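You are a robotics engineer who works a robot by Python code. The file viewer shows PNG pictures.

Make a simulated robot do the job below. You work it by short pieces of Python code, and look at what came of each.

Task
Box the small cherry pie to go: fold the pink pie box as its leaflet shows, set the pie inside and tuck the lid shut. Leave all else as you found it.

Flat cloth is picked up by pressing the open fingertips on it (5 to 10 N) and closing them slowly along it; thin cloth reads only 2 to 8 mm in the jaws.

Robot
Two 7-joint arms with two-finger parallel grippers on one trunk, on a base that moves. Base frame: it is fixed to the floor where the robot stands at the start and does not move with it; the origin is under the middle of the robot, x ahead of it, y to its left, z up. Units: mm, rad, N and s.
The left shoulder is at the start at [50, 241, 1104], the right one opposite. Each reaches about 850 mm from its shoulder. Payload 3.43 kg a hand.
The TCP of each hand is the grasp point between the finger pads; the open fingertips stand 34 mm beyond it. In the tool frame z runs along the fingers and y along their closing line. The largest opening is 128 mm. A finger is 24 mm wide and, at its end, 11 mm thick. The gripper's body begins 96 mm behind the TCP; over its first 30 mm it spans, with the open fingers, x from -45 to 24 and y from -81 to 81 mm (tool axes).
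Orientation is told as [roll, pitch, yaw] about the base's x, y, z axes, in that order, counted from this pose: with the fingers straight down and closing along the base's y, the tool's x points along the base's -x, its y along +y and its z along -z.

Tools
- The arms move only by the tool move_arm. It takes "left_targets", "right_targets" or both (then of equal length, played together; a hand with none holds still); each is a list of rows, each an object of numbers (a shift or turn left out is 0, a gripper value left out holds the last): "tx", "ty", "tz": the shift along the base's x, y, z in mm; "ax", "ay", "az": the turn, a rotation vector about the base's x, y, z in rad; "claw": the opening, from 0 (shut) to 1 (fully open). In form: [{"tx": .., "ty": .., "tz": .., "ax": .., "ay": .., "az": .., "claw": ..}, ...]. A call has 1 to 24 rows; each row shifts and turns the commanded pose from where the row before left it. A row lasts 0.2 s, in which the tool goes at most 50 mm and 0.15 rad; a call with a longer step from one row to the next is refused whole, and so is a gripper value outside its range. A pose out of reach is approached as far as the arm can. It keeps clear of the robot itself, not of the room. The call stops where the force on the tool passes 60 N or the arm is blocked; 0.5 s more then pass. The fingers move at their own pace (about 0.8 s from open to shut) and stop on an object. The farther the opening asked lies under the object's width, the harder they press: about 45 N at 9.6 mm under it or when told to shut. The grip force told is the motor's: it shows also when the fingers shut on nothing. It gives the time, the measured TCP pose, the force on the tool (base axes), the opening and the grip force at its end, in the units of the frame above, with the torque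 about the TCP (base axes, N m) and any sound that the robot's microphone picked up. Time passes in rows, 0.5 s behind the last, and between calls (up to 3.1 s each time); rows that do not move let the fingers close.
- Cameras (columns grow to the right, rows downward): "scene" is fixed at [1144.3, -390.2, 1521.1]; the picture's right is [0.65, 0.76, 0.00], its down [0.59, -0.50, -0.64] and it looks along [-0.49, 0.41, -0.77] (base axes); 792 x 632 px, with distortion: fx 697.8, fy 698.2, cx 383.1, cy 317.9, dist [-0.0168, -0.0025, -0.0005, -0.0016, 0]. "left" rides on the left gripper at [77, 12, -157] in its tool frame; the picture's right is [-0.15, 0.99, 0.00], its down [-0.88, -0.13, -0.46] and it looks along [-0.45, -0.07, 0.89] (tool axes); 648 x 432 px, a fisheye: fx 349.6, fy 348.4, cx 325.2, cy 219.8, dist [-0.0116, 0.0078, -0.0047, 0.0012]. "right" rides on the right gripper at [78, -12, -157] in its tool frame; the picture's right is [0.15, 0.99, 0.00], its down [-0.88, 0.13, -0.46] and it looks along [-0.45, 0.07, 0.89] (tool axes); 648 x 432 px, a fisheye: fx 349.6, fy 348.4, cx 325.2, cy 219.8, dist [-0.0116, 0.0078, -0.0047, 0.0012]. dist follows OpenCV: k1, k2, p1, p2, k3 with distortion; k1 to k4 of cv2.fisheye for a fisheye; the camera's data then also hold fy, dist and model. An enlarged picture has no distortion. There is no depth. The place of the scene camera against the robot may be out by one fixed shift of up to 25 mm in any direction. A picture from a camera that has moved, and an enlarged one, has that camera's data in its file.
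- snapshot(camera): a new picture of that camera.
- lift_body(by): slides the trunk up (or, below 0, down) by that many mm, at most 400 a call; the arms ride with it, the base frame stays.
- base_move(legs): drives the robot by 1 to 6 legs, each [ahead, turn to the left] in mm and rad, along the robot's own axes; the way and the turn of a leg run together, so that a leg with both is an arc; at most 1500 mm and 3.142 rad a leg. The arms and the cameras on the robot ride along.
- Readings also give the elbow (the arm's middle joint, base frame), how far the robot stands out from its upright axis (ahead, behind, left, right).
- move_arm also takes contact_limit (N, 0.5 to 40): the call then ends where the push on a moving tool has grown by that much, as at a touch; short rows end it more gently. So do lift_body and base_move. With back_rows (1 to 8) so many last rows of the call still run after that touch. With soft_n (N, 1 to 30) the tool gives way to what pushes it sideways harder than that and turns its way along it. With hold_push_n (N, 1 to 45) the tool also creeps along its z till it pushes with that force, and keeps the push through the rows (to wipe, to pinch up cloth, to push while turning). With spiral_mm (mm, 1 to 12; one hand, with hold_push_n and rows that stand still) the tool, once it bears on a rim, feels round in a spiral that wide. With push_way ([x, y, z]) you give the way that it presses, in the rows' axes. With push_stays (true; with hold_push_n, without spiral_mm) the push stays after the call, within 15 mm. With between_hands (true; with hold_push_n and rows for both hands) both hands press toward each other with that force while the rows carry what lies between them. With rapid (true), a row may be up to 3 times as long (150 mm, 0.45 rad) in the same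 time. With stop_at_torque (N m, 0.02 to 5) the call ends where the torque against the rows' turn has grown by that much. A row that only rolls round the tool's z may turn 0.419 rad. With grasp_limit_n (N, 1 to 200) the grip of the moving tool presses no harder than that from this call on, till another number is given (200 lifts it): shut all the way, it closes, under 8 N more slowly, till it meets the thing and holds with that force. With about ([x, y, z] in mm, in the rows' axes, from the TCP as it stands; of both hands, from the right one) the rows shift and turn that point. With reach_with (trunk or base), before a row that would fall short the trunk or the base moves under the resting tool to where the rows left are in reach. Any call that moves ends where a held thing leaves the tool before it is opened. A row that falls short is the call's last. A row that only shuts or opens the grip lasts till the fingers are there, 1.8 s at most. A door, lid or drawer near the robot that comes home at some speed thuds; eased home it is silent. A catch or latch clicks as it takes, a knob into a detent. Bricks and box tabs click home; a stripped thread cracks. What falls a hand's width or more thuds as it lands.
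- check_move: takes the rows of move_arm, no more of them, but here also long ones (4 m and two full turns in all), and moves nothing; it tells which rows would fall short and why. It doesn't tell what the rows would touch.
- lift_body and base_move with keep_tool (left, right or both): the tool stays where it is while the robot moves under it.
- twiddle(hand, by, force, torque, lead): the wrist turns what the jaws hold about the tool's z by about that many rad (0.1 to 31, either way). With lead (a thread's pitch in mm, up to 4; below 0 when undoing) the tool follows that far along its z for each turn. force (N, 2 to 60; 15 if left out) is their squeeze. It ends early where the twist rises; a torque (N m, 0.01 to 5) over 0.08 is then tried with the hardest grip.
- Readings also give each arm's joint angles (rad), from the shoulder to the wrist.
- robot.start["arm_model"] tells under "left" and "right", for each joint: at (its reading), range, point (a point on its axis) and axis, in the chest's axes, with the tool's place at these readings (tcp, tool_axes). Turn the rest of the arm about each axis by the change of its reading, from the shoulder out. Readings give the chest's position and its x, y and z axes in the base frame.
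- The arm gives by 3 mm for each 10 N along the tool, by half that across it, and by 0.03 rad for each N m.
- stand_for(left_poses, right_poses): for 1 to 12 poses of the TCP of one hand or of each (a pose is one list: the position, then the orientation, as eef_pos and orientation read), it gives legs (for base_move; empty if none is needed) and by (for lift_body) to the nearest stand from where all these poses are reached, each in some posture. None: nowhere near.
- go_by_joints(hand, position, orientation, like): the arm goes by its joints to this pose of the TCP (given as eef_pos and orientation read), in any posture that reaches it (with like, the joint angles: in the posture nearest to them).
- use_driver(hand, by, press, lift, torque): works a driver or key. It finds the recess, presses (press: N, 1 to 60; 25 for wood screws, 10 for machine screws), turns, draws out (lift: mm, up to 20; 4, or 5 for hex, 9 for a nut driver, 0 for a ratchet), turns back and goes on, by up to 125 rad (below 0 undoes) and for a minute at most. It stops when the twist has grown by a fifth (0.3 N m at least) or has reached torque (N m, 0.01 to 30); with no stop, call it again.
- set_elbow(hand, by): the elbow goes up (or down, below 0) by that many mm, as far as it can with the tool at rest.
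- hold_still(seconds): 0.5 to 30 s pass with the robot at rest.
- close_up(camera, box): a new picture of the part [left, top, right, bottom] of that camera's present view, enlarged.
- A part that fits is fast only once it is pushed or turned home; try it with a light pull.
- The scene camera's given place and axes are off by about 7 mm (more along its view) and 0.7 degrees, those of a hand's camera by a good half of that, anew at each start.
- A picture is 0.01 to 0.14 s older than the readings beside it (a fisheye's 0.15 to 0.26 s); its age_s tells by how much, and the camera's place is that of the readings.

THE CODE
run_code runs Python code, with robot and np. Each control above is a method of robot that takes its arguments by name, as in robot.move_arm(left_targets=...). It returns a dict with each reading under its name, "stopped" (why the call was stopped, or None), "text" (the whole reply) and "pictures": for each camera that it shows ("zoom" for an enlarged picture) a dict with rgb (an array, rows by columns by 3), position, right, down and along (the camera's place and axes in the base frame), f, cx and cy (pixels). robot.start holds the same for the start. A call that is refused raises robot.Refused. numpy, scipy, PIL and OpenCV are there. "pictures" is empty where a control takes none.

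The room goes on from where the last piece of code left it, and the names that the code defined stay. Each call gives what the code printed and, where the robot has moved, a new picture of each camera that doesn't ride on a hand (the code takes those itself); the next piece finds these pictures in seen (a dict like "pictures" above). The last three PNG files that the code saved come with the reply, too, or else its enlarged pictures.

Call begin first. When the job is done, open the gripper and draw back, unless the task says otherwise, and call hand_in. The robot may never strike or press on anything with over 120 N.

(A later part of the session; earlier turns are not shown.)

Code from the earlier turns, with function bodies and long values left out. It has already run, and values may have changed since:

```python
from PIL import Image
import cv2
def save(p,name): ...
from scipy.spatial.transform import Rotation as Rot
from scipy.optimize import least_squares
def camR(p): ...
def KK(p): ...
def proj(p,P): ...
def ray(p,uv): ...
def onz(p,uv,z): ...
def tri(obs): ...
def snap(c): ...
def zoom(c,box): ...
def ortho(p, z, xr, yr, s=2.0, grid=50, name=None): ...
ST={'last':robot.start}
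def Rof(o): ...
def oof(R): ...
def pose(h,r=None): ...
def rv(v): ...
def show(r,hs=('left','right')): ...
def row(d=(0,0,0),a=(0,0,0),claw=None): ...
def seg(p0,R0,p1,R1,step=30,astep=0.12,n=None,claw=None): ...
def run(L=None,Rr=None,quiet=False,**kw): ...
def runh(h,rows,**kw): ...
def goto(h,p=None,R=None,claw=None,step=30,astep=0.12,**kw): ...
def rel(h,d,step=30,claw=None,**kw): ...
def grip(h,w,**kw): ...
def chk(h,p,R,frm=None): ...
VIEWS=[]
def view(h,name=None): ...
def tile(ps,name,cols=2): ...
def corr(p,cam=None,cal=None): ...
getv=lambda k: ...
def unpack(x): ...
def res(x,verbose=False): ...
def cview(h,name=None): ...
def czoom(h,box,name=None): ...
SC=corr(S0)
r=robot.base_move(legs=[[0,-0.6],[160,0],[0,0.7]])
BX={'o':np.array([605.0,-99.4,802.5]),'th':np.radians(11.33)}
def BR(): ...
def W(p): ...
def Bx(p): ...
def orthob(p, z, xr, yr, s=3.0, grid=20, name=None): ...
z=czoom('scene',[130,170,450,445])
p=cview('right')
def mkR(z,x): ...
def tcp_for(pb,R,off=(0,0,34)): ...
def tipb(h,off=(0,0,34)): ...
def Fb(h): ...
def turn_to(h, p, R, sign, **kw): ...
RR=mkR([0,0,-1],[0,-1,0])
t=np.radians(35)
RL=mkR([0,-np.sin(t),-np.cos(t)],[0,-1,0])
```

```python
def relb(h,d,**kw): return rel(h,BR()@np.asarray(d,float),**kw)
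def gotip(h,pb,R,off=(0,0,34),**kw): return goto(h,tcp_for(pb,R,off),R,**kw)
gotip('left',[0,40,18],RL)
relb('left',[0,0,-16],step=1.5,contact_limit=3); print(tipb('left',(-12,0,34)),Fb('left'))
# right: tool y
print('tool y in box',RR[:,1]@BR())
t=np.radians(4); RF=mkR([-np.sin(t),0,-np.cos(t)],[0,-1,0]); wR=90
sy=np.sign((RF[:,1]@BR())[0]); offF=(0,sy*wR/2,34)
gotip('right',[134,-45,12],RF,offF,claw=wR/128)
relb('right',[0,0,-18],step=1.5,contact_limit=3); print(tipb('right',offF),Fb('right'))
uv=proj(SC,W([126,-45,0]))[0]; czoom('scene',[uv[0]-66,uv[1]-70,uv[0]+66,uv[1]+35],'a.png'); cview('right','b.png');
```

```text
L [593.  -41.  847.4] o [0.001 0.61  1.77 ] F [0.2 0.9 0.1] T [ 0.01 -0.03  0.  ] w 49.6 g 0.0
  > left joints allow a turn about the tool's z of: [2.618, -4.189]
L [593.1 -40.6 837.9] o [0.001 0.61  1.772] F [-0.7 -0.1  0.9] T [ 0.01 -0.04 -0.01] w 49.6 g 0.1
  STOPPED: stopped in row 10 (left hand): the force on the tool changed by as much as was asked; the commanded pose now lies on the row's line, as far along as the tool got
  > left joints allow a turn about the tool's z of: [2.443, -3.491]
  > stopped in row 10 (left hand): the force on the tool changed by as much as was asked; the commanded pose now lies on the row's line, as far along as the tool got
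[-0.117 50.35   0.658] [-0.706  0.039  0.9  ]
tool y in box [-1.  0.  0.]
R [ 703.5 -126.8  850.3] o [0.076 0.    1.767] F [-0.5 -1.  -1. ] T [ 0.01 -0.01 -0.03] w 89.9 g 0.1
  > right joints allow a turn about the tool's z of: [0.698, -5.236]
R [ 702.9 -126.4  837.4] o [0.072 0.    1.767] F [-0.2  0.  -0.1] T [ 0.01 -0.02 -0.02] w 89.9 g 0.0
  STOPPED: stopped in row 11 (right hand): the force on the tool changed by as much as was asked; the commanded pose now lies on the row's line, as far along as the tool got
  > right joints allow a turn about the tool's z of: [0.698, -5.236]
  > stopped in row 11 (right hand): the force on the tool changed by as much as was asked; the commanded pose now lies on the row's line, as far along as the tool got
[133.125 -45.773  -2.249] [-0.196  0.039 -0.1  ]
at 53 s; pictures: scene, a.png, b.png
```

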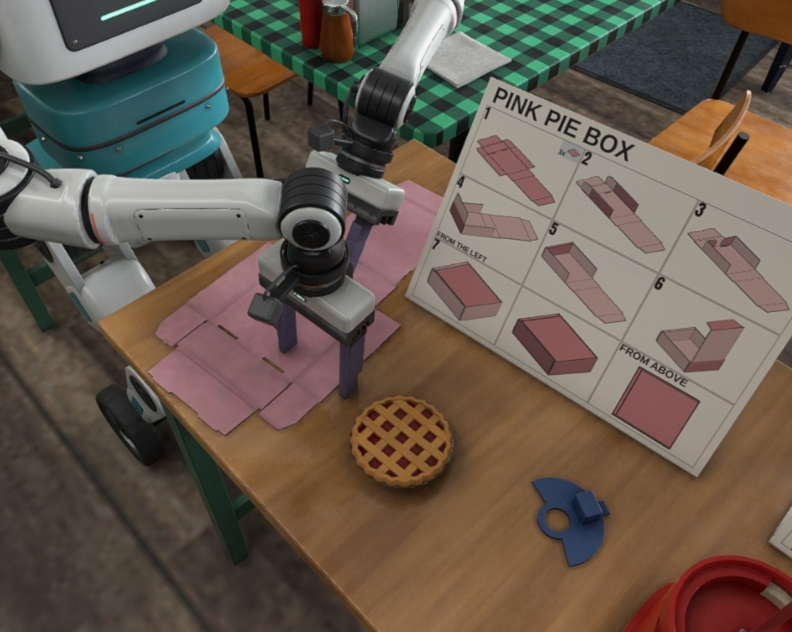

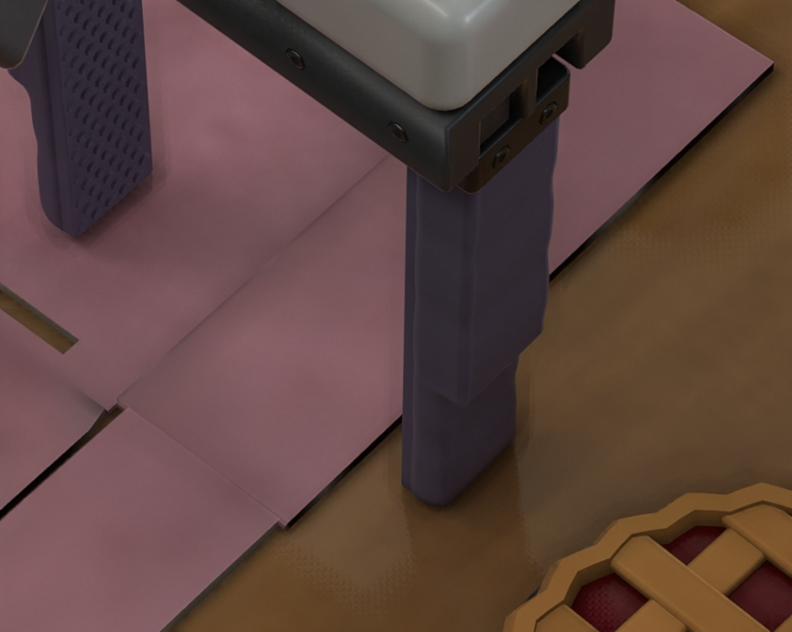

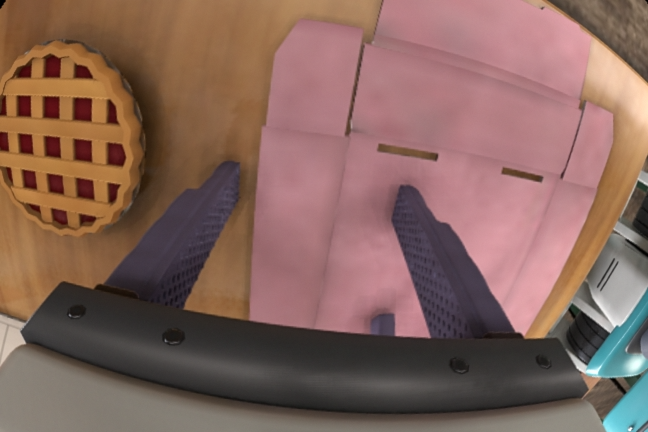

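```python
def show(r,hs=('left','right')):
    ST['last']=r
    for h in hs:
        print(h[0].upper(),'tip',tipb(h).round(1),'o',np.array(r[h+'_orientation']),'Fb',Fb(h).round(1),'Tb',(np.array(r[h+'_ft_torque'])@BR()).round(2),'w',r[h+'_gripper_width'],'g',r[h+'_grasp_force'])
    if r.get('stopped'): print('  STOPPED:',r['stopped'][:200])
    known=('t:','left_','right_','trunk travel','robot x','stands out','chest ','left joints allow','right joints allow','stopped in row')
    for l in r['text'].split('\n'):
        if l.strip() and not l.startswith(known): print('  >',l)
r=run([row()]*6,None,hold_push_n=16,push_way=[0,0,-1],push_stays=True)
relb('right',[0,0,0.3])
r=relb('right',[-12,0,0],step=1,contact_limit=4); print(tipb('right',offF)); show(r)
cview('right','b.png');
```

```text
L tip [-0.  40.3  7.2] o [-0.001  0.62   1.77 ] Fb [-2.6  3.5 15.1] Tb [-0.05  0.14 -0.03] w 49.6 g 0.1
R tip [ 88.6 -45.2   0.5] o [0.072 0.    1.767] Fb [-0.2  0.5  0.3] Tb [-0.01 -0.01 -0.01] w 89.9 g 0.1
R tip [ 79.2 -44.1   1.1] o [0.066 0.    1.766] Fb [3.  0.8 0.3] Tb [ 0.03 -0.1  -0.01] w 90.0 g 1.9
[124.071 -44.263  -1.894]
L tip [-0.1 40.3  7.2] o [-0.001  0.619  1.768] Fb [-2.8  4.5 15.1] Tb [-0.04  0.11 -0.06] w 49.6 g 0.0
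R tip [ 79.2 -44.1   1.1] o [0.066 0.    1.766] Fb [3.  0.8 0.3] Tb [ 0.03 -0.1  -0.01] w 90.0 g 1.9
at 58 s; pictures: scene, b.png
```

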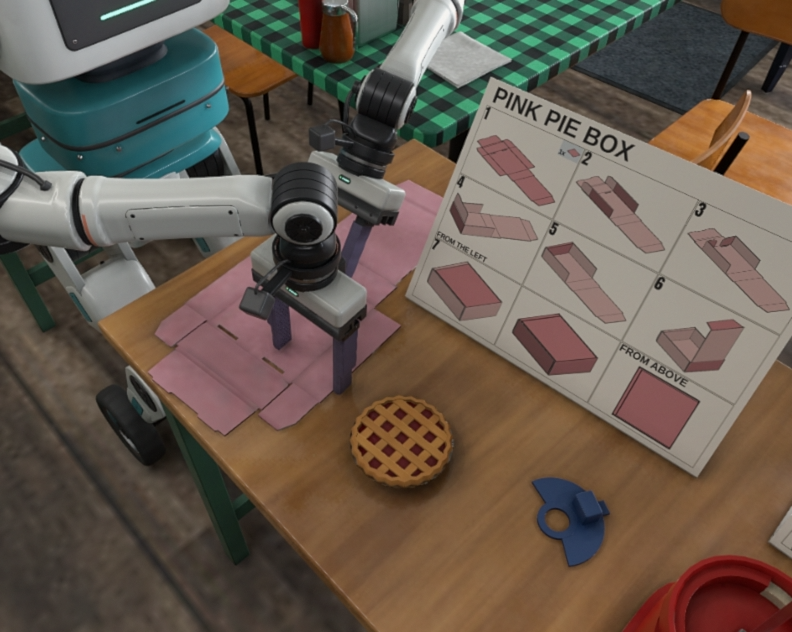

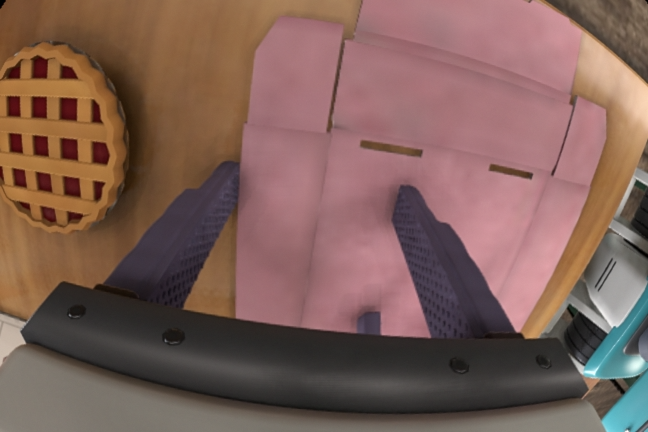

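```python
def stepb(h,ds,**kw): return runh(h,[row(BR()@np.asarray(d,float)) for d in ds],**kw)
stepb('right',[(-1,0,0),(-1,0,0),(0,0,0),(0,0,0)]); print(tipb('right',offF))
stepb('right',[(-0.1,0,1.5)]*6+[(0,0,0)]*2); print(tipb('right',offF)); show(ST['last'],['left'])
uv=proj(SC,W([126,-45,0]))[0]; czoom('scene',[uv[0]-90,uv[1]-90,uv[0]+90,uv[1]+55],'a.png'); cview('right','b.png');
```

```text
R tip [ 77.2 -45.4   1.9] o [0.059 0.001 1.763] Fb [ 6.1 -1.1  0.6] Tb [-0.01 -0.22 -0.04] w 90.5 g 3.5
[122.151 -45.625  -0.794]
R tip [ 73.5 -44.   10.9] o [0.071 0.    1.765] Fb [-0.7 -0.4 -0.7] Tb [ 0.02 -0.    0.04] w 89.5 g 0.0
[118.415 -44.127   7.693]
L tip [ 0.5 40.5  6.8] o [-0.001  0.621  1.761] Fb [-2.9  4.5 15.9] Tb [-0.06  0.2  -0.21] w 49.6 g 0.1
at 61 s; pictures: scene, a.png, b.png
```

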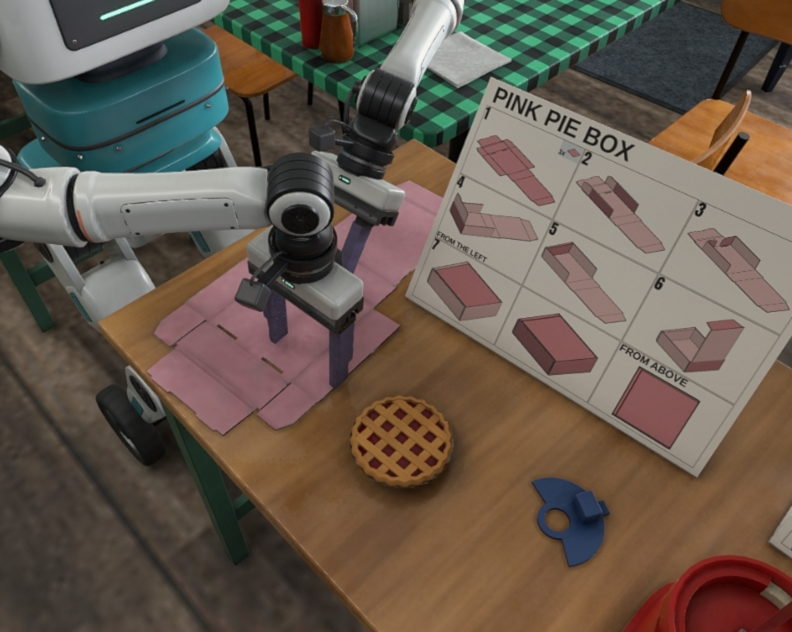

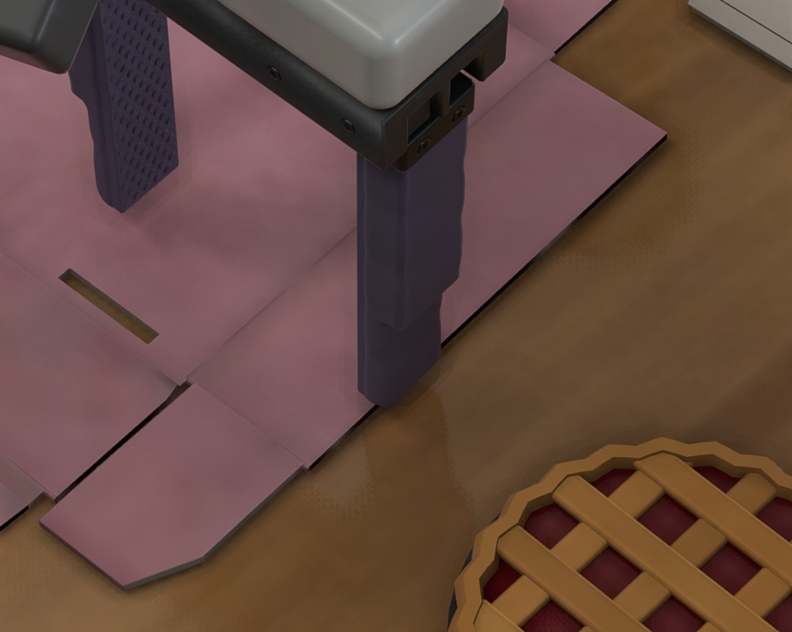

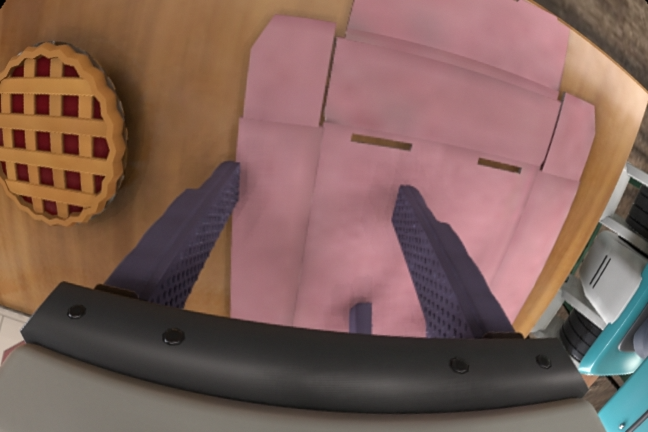

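```python
gotip('right',[131,-35,4],RF,offF)
relb('right',[0,0,-10],step=1,contact_limit=3); print(tipb('right',offF))
stepb('right',[(0,0,-0.7),(0,0,0),(0,0,0)]); print(tipb('right',offF))
ims=[]
uv=proj(SC,W([126,-45,0]))[0]; bx=[uv[0]-66,uv[1]-55,uv[0]+66,uv[1]+50]
for i in range(4):
    stepb('right',[(-1.3,0,-0.1)]*2+[(0,0,0)]*2); print(tipb('right',offF))
czoom('scene',bx,'a.png');czoom('right',[190,110,290,210],'b.png');
```

```text
R tip [ 85.8 -34.6   7.6] o [0.073 0.001 1.773] Fb [ 0.2 -0.9  0. ] Tb [-0.01  0.01 -0.01] w 89.5 g 0.1
R tip [ 87.  -36.9   1.8] o [ 0.068 -0.001  1.777] Fb [-0.6  0.9  0.8] Tb [ 0.04 -0.04  0.03] w 89.5 g 0.1
  STOPPED: stopped in row 9 (right hand): the force on the tool changed by as much as was asked; the commanded pose now lies on the row's line, as far along as the tool got
[131.863 -36.563  -1.279]
R tip [ 87.  -36.9   1.7] o [0.066 0.003 1.772] Fb [-1.5 -2.   2.3] Tb [-0.02 -0.09 -0.05] w 89.4 g 0.0
[131.88  -36.707  -1.294]
R tip [ 83.8 -36.8   0.9] o [0.061 0.001 1.775] Fb [ 2.2 -0.3  3.4] Tb [ 0.01 -0.16 -0.02] w 89.9 g 1.0
[128.69  -36.542  -1.88 ]
R tip [ 82.5 -36.3   0.7] o [0.059 0.002 1.774] Fb [ 2.4 -0.1  2.6] Tb [ 0.03 -0.23 -0.04] w 89.6 g 1.2
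[127.45  -36.052  -1.994]
R tip [ 81.  -36.7  -0.4] o [0.056 0.    1.776] Fb [3.4 0.5 3.6] Tb [ 0.04 -0.34 -0.02] w 89.7 g 1.3
[125.93  -36.382  -2.965]
R tip [ 78.3 -38.2  -0.5] o [0.058 0.    1.776] Fb [4.  0.9 3.1] Tb [ 0.04 -0.31  0.05] w 90.0 g 2.0
[123.209 -37.892  -3.151]
at 68 s; pictures: scene, a.png, b.png
```

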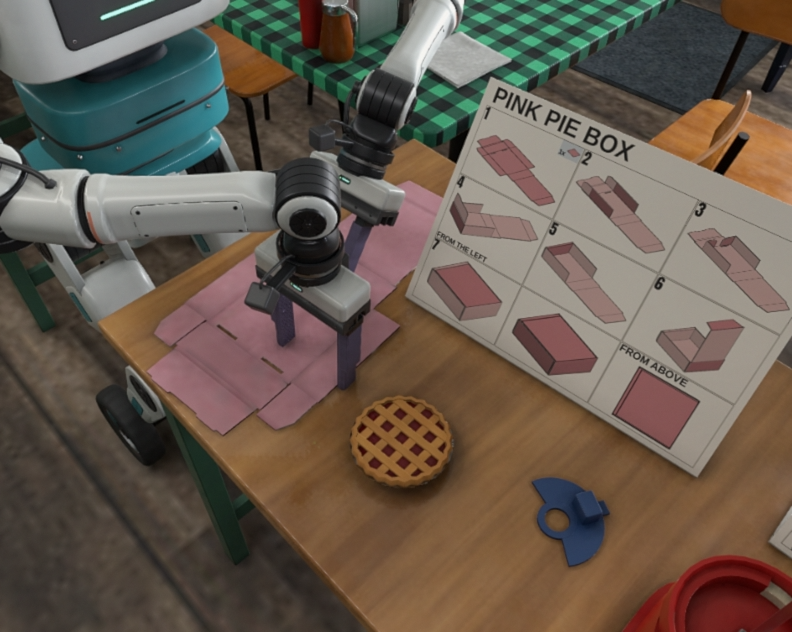

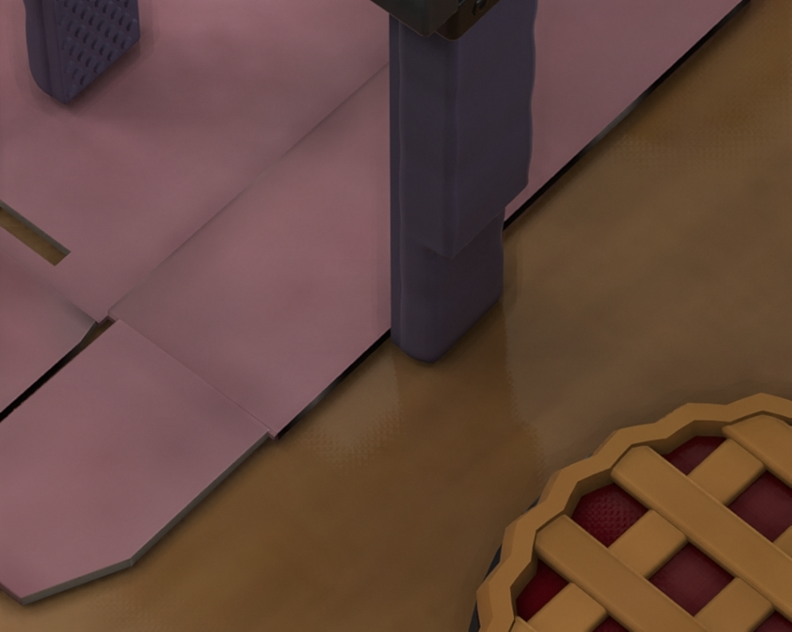

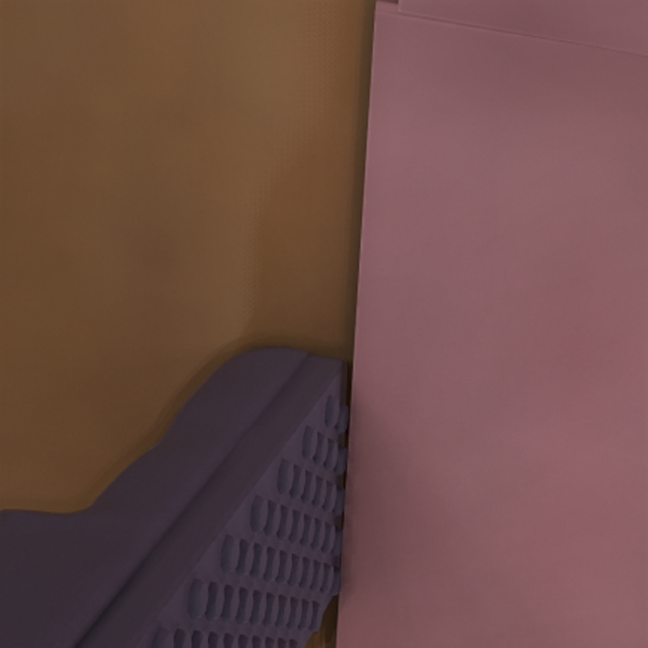

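```python
stepb('right',[(-1.3,0,0)]*2+[(0,0,0)]*2); print(tipb('right',offF))
ims=[]
for i in range(4):
    stepb('right',[(-0.1,0,0.8)]*2+[(0,0,0)]*2); print(tipb('right',offF))
    ims.append(czoom('scene',bx))
tile(ims,'a.png'); show(ST['last'],['left'])
```

```text
R tip [ 78.  -37.7   0.8] o [0.054 0.    1.774] Fb [7.8 0.8 1.3] Tb [ 0.01 -0.41 -0.03] w 90.7 g 4.4
[122.944 -37.486  -1.579]
R tip [ 77.  -36.6   0. ] o [0.054 0.    1.772] Fb [9.  0.8 0.3] Tb [ 0.02 -0.36 -0.04] w 90.8 g 3.9
[121.945 -36.454  -2.379]
R tip [ 75.9 -38.8   1.8] o [0.057 0.002 1.769] Fb [ 8.2 -0.2 -0.3] Tb [-0.03 -0.26 -0.09] w 90.8 g 4.8
[120.795 -38.794  -0.808]
R tip [ 75.4 -37.2   2.2] o [0.057 0.004 1.767] Fb [ 8.2 -2.8 -1.9] Tb [-0.05 -0.26 -0.17] w 90.8 g 4.1
[120.305 -37.325  -0.408]
R tip [ 74.9 -39.6   4.3] o [0.059 0.005 1.765] Fb [ 8.8 -1.3 -0.6] Tb [-0.05 -0.3  -0.13] w 90.7 g 3.6
[119.858 -39.821   1.606]
L tip [-1.5 39.5  7.7] o [0.    0.623 1.757] Fb [-2.5 -0.3 14.8] Tb [-0.16  0.13 -0.29] w 49.6 g 0.3
at 73 s; pictures: scene, a.png
```

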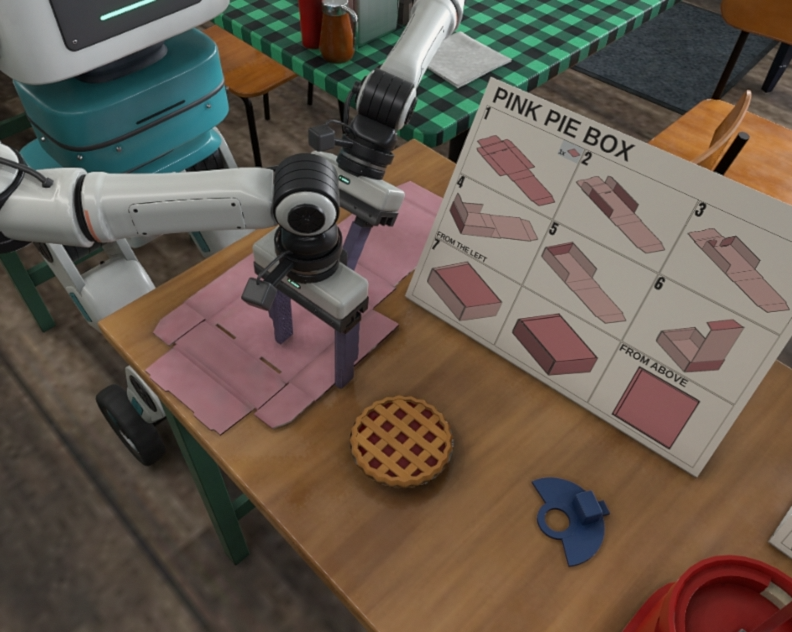

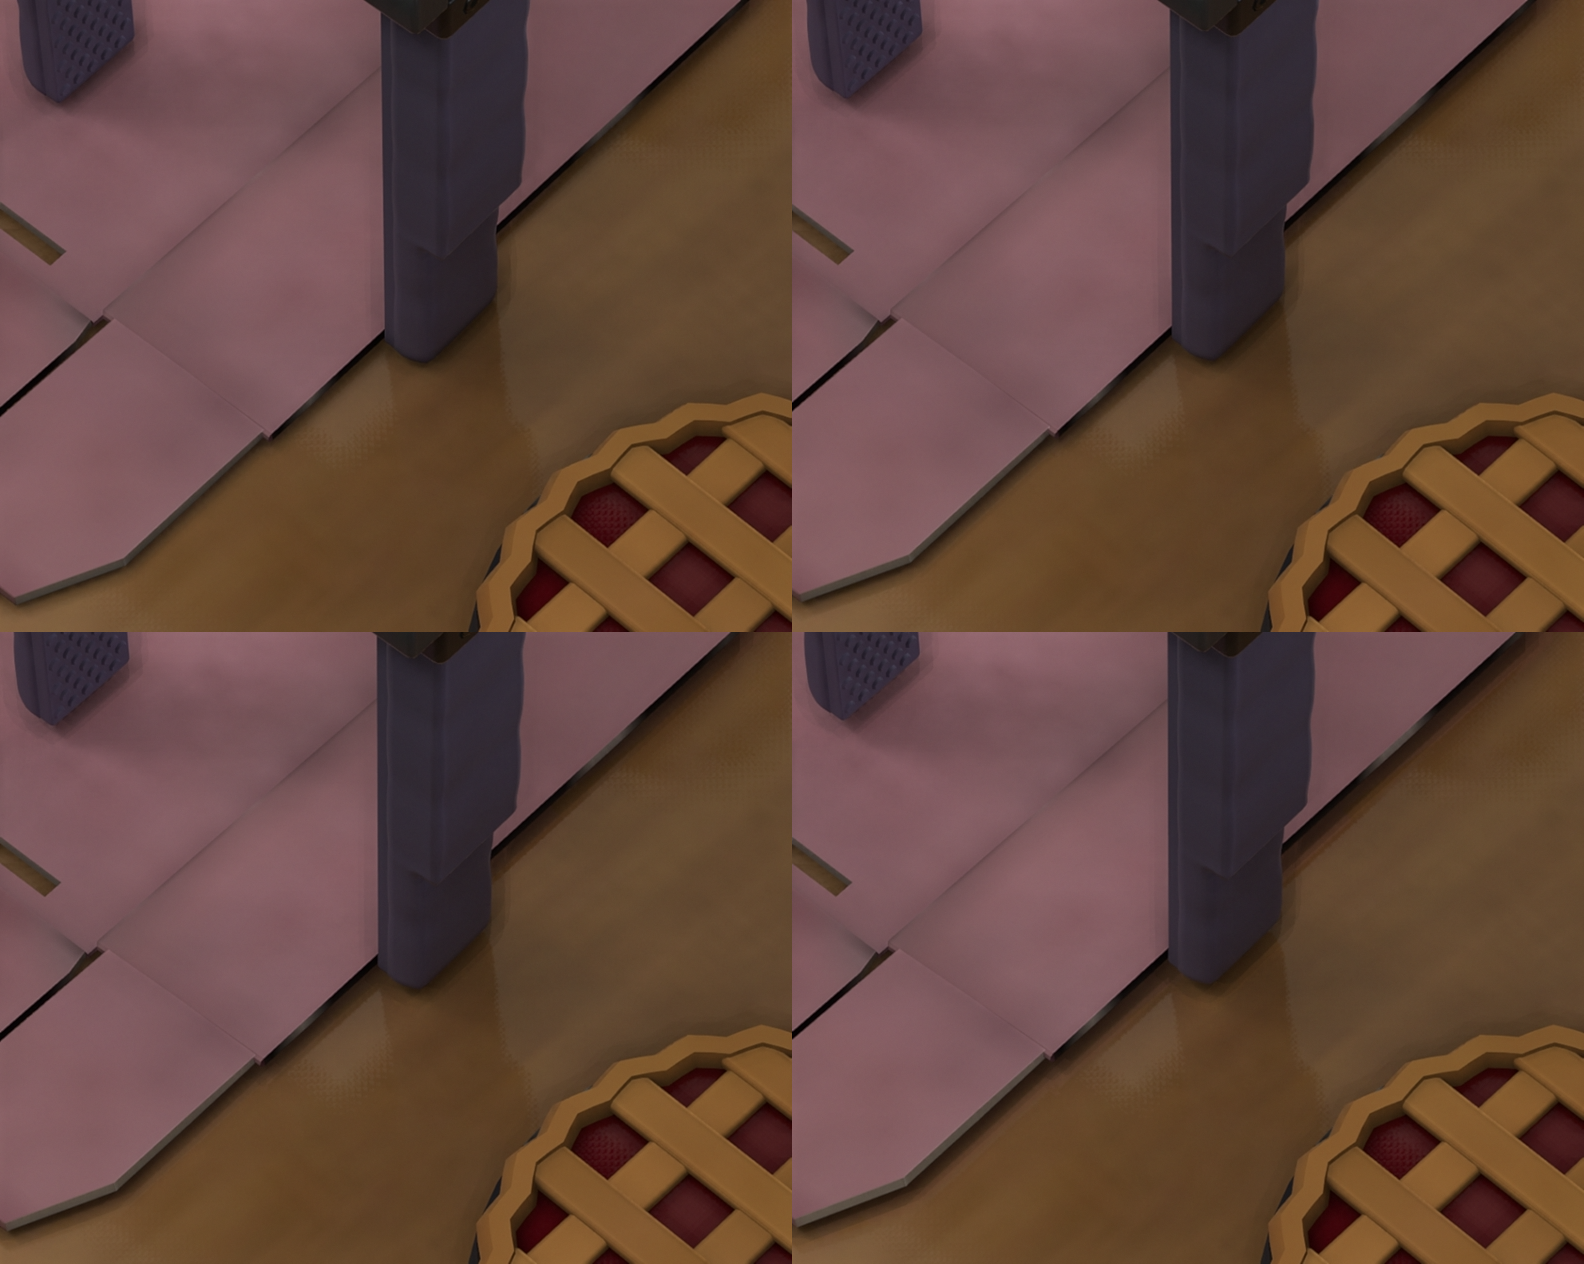

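```python
def arc(t0,t1,n,r=48,sx=1,ax=0):
    T=np.radians(np.linspace(t0,t1,n+1)); out=[]
    for a,b in zip(T[:-1],T[1:]):
        d=[0,0,r*(np.sin(b)-np.sin(a))]; d[ax]=sx*r*(np.cos(b)-np.cos(a)); out.append(d)
    return out
for a,b in [(5,15),(15,25),(25,35),(35,45)]:
    stepb('right',arc(a,b,4)+[(0,0,0)]*2); print(b,tipb('right',offF))
    if Fb('right')[0]<0.7: break
bx2=[uv[0]-110,uv[1]-110,uv[0]+90,uv[1]+60]
czoom('scene',bx2,'a.png'); cview('right','b.png');
```

```text
R tip [ 74.  -38.5  12.8] o [0.062 0.005 1.768] Fb [ 7.3 -0.8 -1.6] Tb [-0.09 -0.19 -0.15] w 90.7 g 4.1
15 [118.867 -38.496   9.978]
R tip [ 70.  -38.6  19.9] o [0.061 0.007 1.77 ] Fb [ 6.6 -1.1 -1.7] Tb [-0.06 -0.15 -0.13] w 90.6 g 3.6
25 [114.903 -38.599  17.121]
R tip [ 66.1 -38.6  28.2] o [0.061 0.008 1.766] Fb [ 5.2 -2.6 -1.1] Tb [-0.11 -0.18 -0.18] w 90.2 g 3.2
35 [111.038 -38.747  25.421]
R tip [ 61.8 -39.   34.9] o [0.059 0.005 1.77 ] Fb [ 4.8 -1.5  1. ] Tb [-0.07 -0.2  -0.12] w 90.1 g 2.6
45 [106.739 -38.915  32.206]
at 78 s; pictures: scene, a.png, b.png
```

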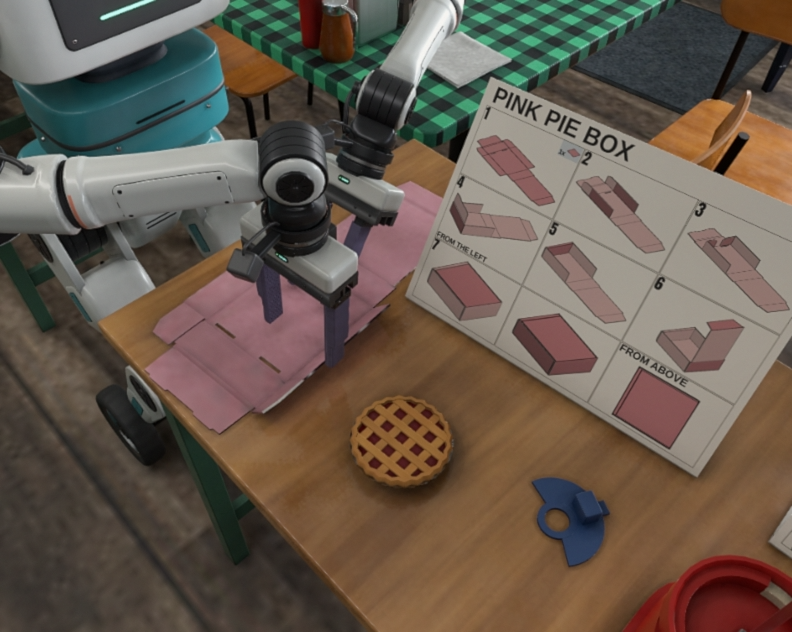

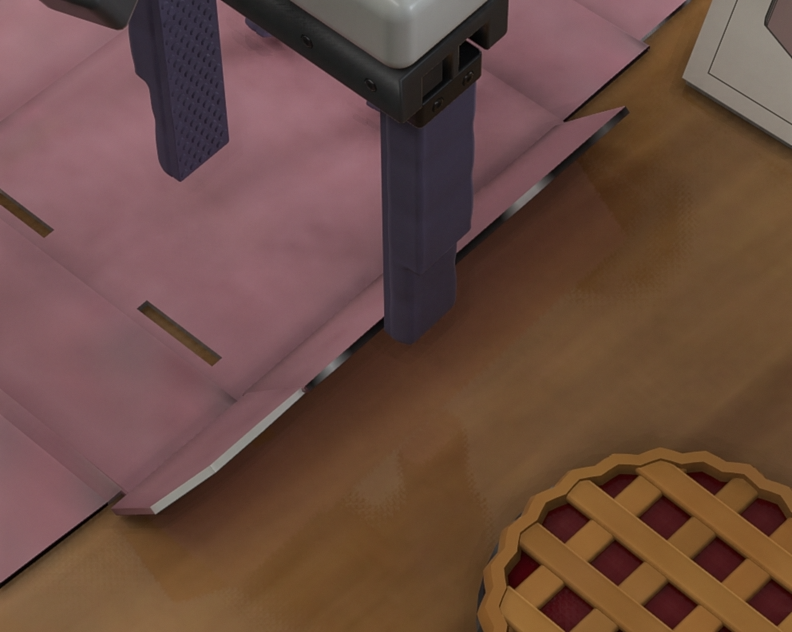

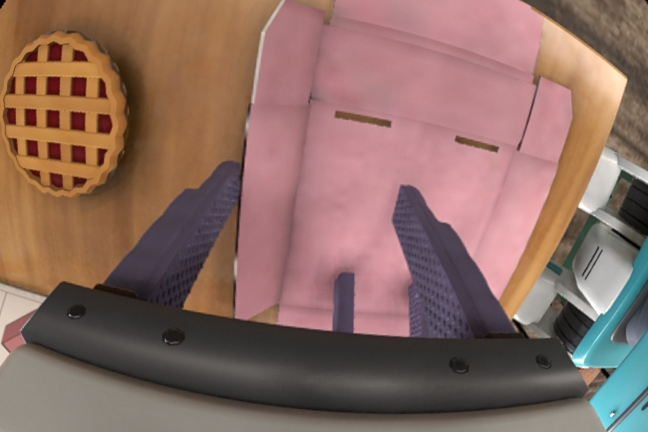

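```python
stepb('right',arc(45,70,8)+[(0,0,0)]*2); print(tipb('right',offF))
stepb('right',[(-1.5,0,-1.2)]*8+[(0,0,0)]*2); print(tipb('right',offF))
stepb('right',[(-1.8,0,-0.2)]*7+[(0,0,0)]*2); print(tipb('right',offF))
a=czoom('scene',bx2); b=cview('right')
stepb('right',[(4,0,0)]*9+[(0,0,0)]*4); print(tipb('right',offF))
c=czoom('scene',bx2); d=cview('right')
tile([a,c],'a.png'); tile([b,d],'b.png')
```

```text
R tip [ 43.3 -37.8  45.7] o [0.065 0.004 1.774] Fb [ 3.   1.  -0.3] Tb [ 0.03 -0.09 -0.03] w 89.8 g 1.6
[ 88.182 -37.585  42.749]
R tip [ 31.  -37.6  38.6] o [0.059 0.001 1.774] Fb [4.7 0.6 1.8] Tb [ 0.06 -0.27 -0.04] w 89.8 g 1.9
[ 75.89  -37.311  35.906]
R tip [ 17.2 -38.   37.5] o [ 0.06  -0.002  1.775] Fb [4.  1.3 3.3] Tb [ 0.07 -0.23  0.  ] w 89.7 g 2.2
[ 62.085 -37.664  34.763]
R tip [ 51.3 -37.2  36.3] o [0.069 0.    1.775] Fb [-0.4 -0.3  0.3] Tb [ 0.01 -0.01  0.  ] w 89.7 g 0.0
[ 96.192 -36.888  33.178]
at 87 s; pictures: scene, a.png, b.png
```

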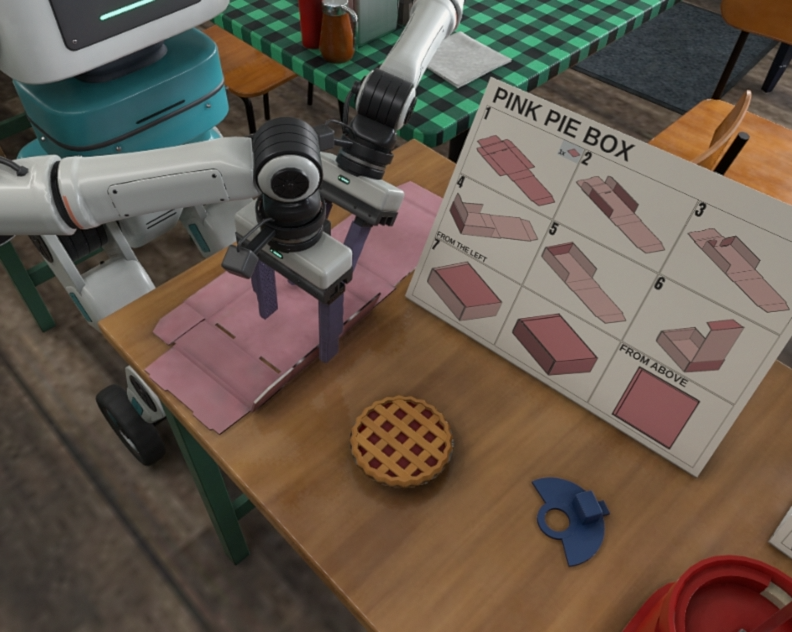

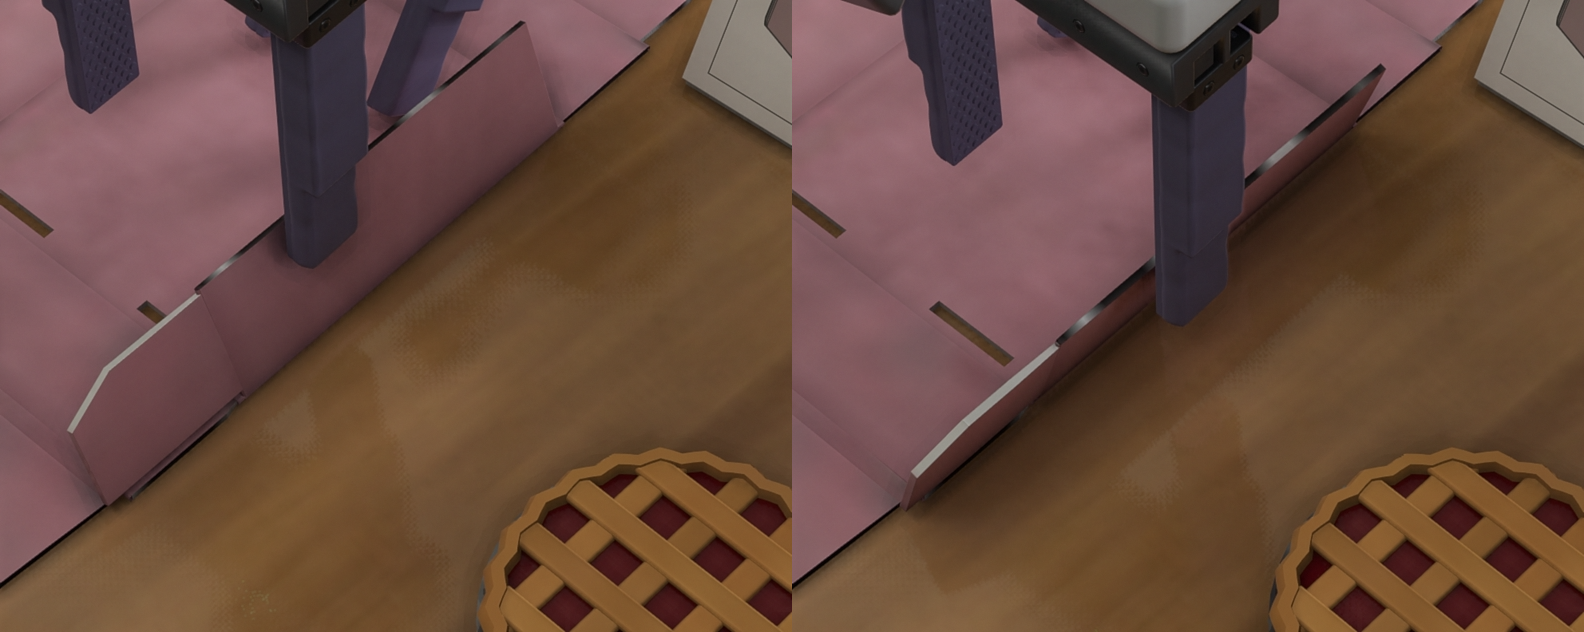

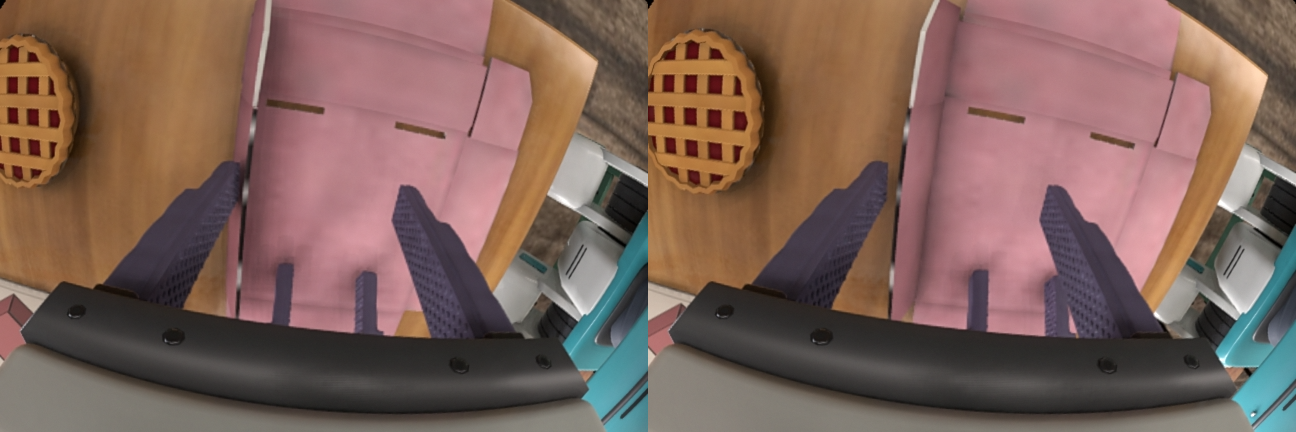

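```python
HZ=1.5
PAN={ # parent, hinge point (X,Y), axis, outline
'base':(None,None,None,[(-78.3,-82.5),(78.3,-82.5),(78.3,82.5),(-78.3,82.5)]),
'sf':('base',(78.3,0),(0,-1,0),[(78.3,-80),(126.5,-80),(126.5,79),(78.3,79)]),
'sn':('base',(-78.3,0),(0,1,0),[(-78.3,-80),(-126.5,-80),(-126.5,79),(-78.3,79)]),
'ef':('sf',(0,-80),(-1,0,0),[(81,-80),(125,-80),(125,-120.5),(114.5,-140.7),(81,-140.7)]),
'en':('sn',(0,-80),(-1,0,0),[(-81,-80),(-125,-80),(-125,-120.5),(-114.5,-140.7),(-81,-140.7)]),
'f':('base',(0,-82.5),(-1,0,0),[(-79.5,-82.5),(79.5,-82.5),(79.5,-132.8),(-79.5,-132.8)]),
's':('f',(0,-132.8),(-1,0,0),[(-75.5,-132.8),(75.5,-132.8),(75.5,-139),(-75.5,-139)]),
'i':('s',(0,-139),(-1,0,0),[(-75,-139),(75,-139),(72.5,-186),(60,-186),(58.5,-189),(27,-189),(25,-186),(-25,-186),(-27,-189),(-58.5,-189),(-60,-186),(-72.5,-186)]),
'b':('base',(0,82.5),(1,0,0),[(-78,82.5),(78,82.5),(78,131),(-78,131)]),
'l':('b',(0,131),(1,0,0),[(-73.5,131),(73.5,131),(73.5,286),(-73.5,286)]),
't':('l',(0,286),(1,0,0),[(-68,286),(68,286),(57,326),(-57,326)])}
ANG={k:0. for k in PAN if k!='base'}
def fold(pan,P,ang=None):
    ang=ang or ANG; P=np.atleast_2d(np.array(P,float))
    while pan!='base':
        par,h,ax,_=PAN[pan]; h=np.array([h[0],h[1],HZ]); P=(P-h)@rv(np.array(ax)*np.radians(ang[pan])).T+h; pan=par
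    return P
def overlay(p,name=None,pans=None,zs=(3,),ang=None):
    im=p['rgb'].copy()
    def line(pan,pts,z,col):
        pts=np.array(pts+[pts[0]],float); D=np.vstack([np.linspace(a,b,8) for a,b in zip(pts[:-1],pts[1:])])
        uv=proj(p,W(fold(pan,np.c_[D,np.full(len(D),z)],ang)))
        cv2.polylines(im,[np.round(np.clip(uv,-5000,5000)*8).astype(np.int32)],False,col,1,cv2.LINE_AA,3)
    for k in pans or PAN:
        for z in zs: line(k,PAN[k][3],z,(0,255,0) if z>1 else (0,200,255))
    for s in(1,-1): line('base',[(s*24,-74.3),(s*61.2,-74.3),(s*61.2,-79),(s*24,-79)],3,(0,255,0))
    if name: Image.fromarray(im).save(name)
    return im
def fit(obs,free,pose_free=True):
    # obs: (pic, panel, flat point, uv)
    def setx(x):
        if pose_free: BX['o']=np.array([x[0],x[1],BX['o'][2]]); BX['th']=x[2]/100
        for k,v in zip(free,x[3:]): ANG[k]=v
    def r(x):
        setx(x); return np.concatenate([(proj(p,W(fold(pan,P)))[0]-uv)/p['f']*np.linalg.norm(BX['o']-p['position']) for p,pan,P,uv in obs])
    x0=np.r_[BX['o'][:2],BX['th']*100,[ANG[k] for k in free]]
    s=least_squares(r,x0,loss='soft_l1'); setx(s.x)
    print('o',BX['o'],'th',round(np.degrees(BX['th']),2),{k:round(ANG[k],1) for k in free},'res mm',r(s.x).round(1))
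ANG['sf']=75
fit([(c,'base',(61.2,-74.3,3),(938-792,302)),(c,'base',(61.2,-79,3),(1004-792,365)),][1:]+[(c,'base',(24,-74.3,3),(938-792,302)),(c,'b',(78,131,3),(1439-792,45)),(c,'base',(-24,-79,3),(836-792,237)),(c,'sf',(126.5,79,3),(1381-792,64)),(c,'sf',(126.5,-80,3),(1055-792,341))],['sf'])
overlay(c,'a.png',zs=(0,3))
old=dict(ANG); ANG['sf']=113
fit([(a,'sf',(126.5,79,3),(520,21)),(a,'sf',(126.5,-80,3),(195,287))],['sf'],False); overlay(a,'b.png',zs=(0,3)); ANG.update(old)
overlay(d,'c.png');
```

```text
o [ 602.395 -101.643  802.5  ] th 10.5 {'sf': np.float64(69.6)} res mm [-0.2  0.2  0.3 -0.7 -0.   0.3  0.   0.1 -0.4  0.   0.3  0. ]
o [ 602.395 -101.643  802.5  ] th 10.5 {'sf': np.float64(108.8)} res mm [-0.2  0.1 -0.2  1. ]
at 87 s; pictures: a.png, b.png, c.png
```

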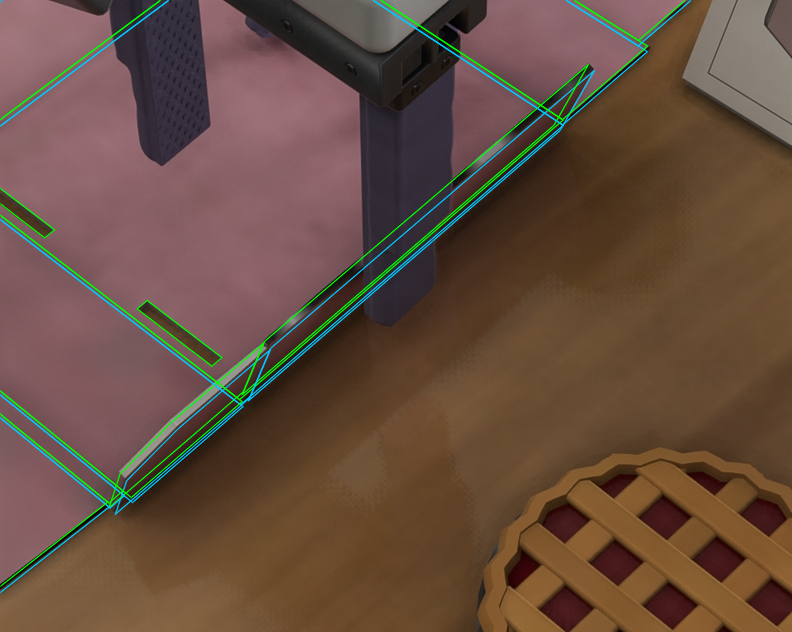

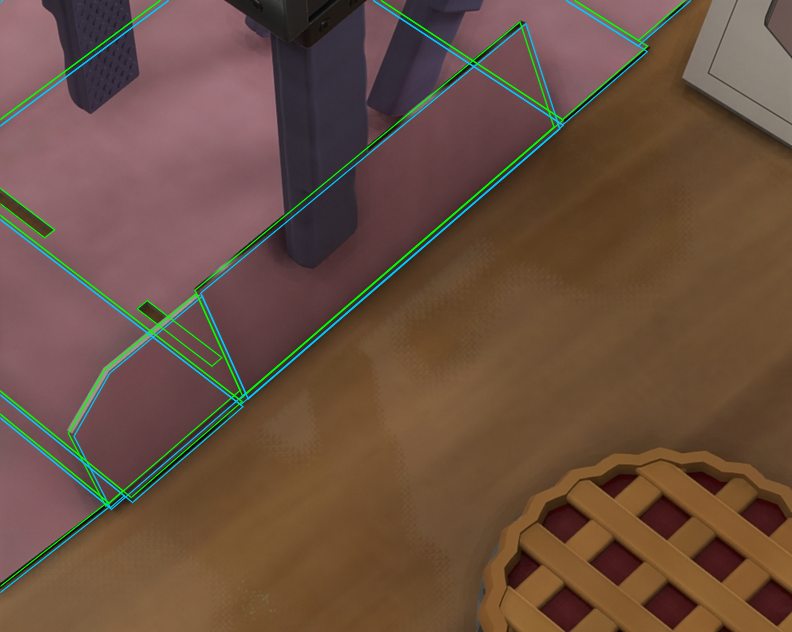

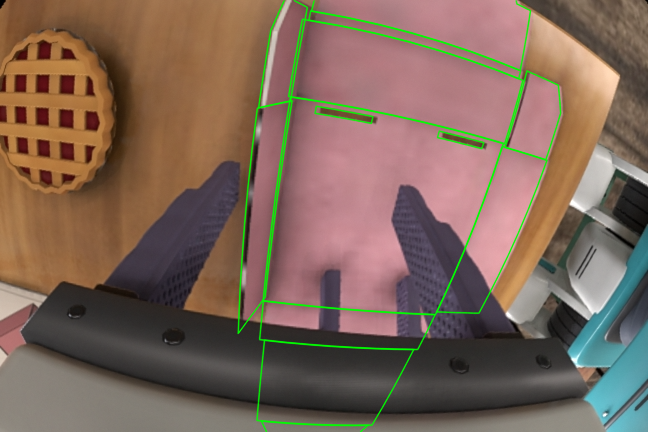

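```python
def path(h,pts,off=(0,0,34),step=3,tail=2,frm=None,**kw):
    cur=tipb(h,off) if frm is None else np.asarray(frm,float); ds=[]
    for p in pts:
        p=np.asarray(p,float); n=int(max(1,np.ceil(np.linalg.norm(p-cur)/step))); ds+=[(p-cur)/n]*n; cur=p
    return stepb(h,ds+[(0,0,0)]*tail,**kw)
def hold(h,n=16): return runh(h,[row()]*6,hold_push_n=n,push_way=[0,0,-1],push_stays=True)
def press(h,n=16,d=25):
    relb(h,[0,0,-d],step=1.5,contact_limit=3,quiet=True); return hold(h,n)
ZT=-2.3
def wallpt(th,r,sx,Y): 
    t=np.radians(th); return [sx*(78.3+r*np.cos(t)+1.5*np.sin(t)),Y,1.5+r*np.sin(t)-1.5*np.cos(t)+ZT]
relb('left',[0,0,10]); 
t=np.radians(35); RL=mkR([0,-np.sin(t),-np.cos(t)],[0,-1,0])
gotip('left',[-3,30,16],RL,claw=30/128); press('left')
path('right',[wallpt(x,38,1,-45) for x in range(80,141,10)],offF); print(tipb('right',offF))
a=czoom('scene',bx2)
path('right',[wallpt(x,38,1,-45) for x in (120,100,80)]+[[100,-45,38]],offF,step=5); 
c=czoom('scene',bx2)
tile([a,c],'a.png')
```

```text
L tip [ 2.6 42.2  7.6] o [0.002 0.611 1.769] Fb [-1.2 -0.1  0.4] Tb [ 0.01 -0.    0.02] w 49.6 g 0.1
L tip [-3.3 31.4 16. ] o [-0.001  0.608  1.761] Fb [-0.2  0.2  0.9] Tb [-0.07  0.    0.01] w 29.5 g 0.0
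L tip [-1.1 30.9  8.1] o [0.002 0.611 1.761] Fb [0.4 0.4 0.7] Tb [-0.01  0.01 -0.02] w 29.5 g 0.1
  STOPPED: stopped in row 8 (left hand): the force on the tool changed by as much as was asked; the commanded pose now lies on the row's line, as far along as the tool got
L tip [-2.3 29.7  6.8] o [-0.005  0.624  1.759] Fb [-1.6  3.  16.5] Tb [-0.06  0.12  0.  ] w 29.5 g 0.1
R tip [  6.8 -45.7  30.3] o [ 0.058 -0.001  1.775] Fb [ 2.6 -0.6  4.7] Tb [ 0.04 -0.31 -0.03] w 89.9 g 0.6
[ 51.667 -44.772  27.649]
R tip [ 53.3 -46.7  38.3] o [0.07  0.001 1.776] Fb [ 0.3 -0.6  0. ] Tb [ 0.01 -0.01  0.  ] w 89.6 g 0.1
at 100 s; pictures: scene, a.png
```

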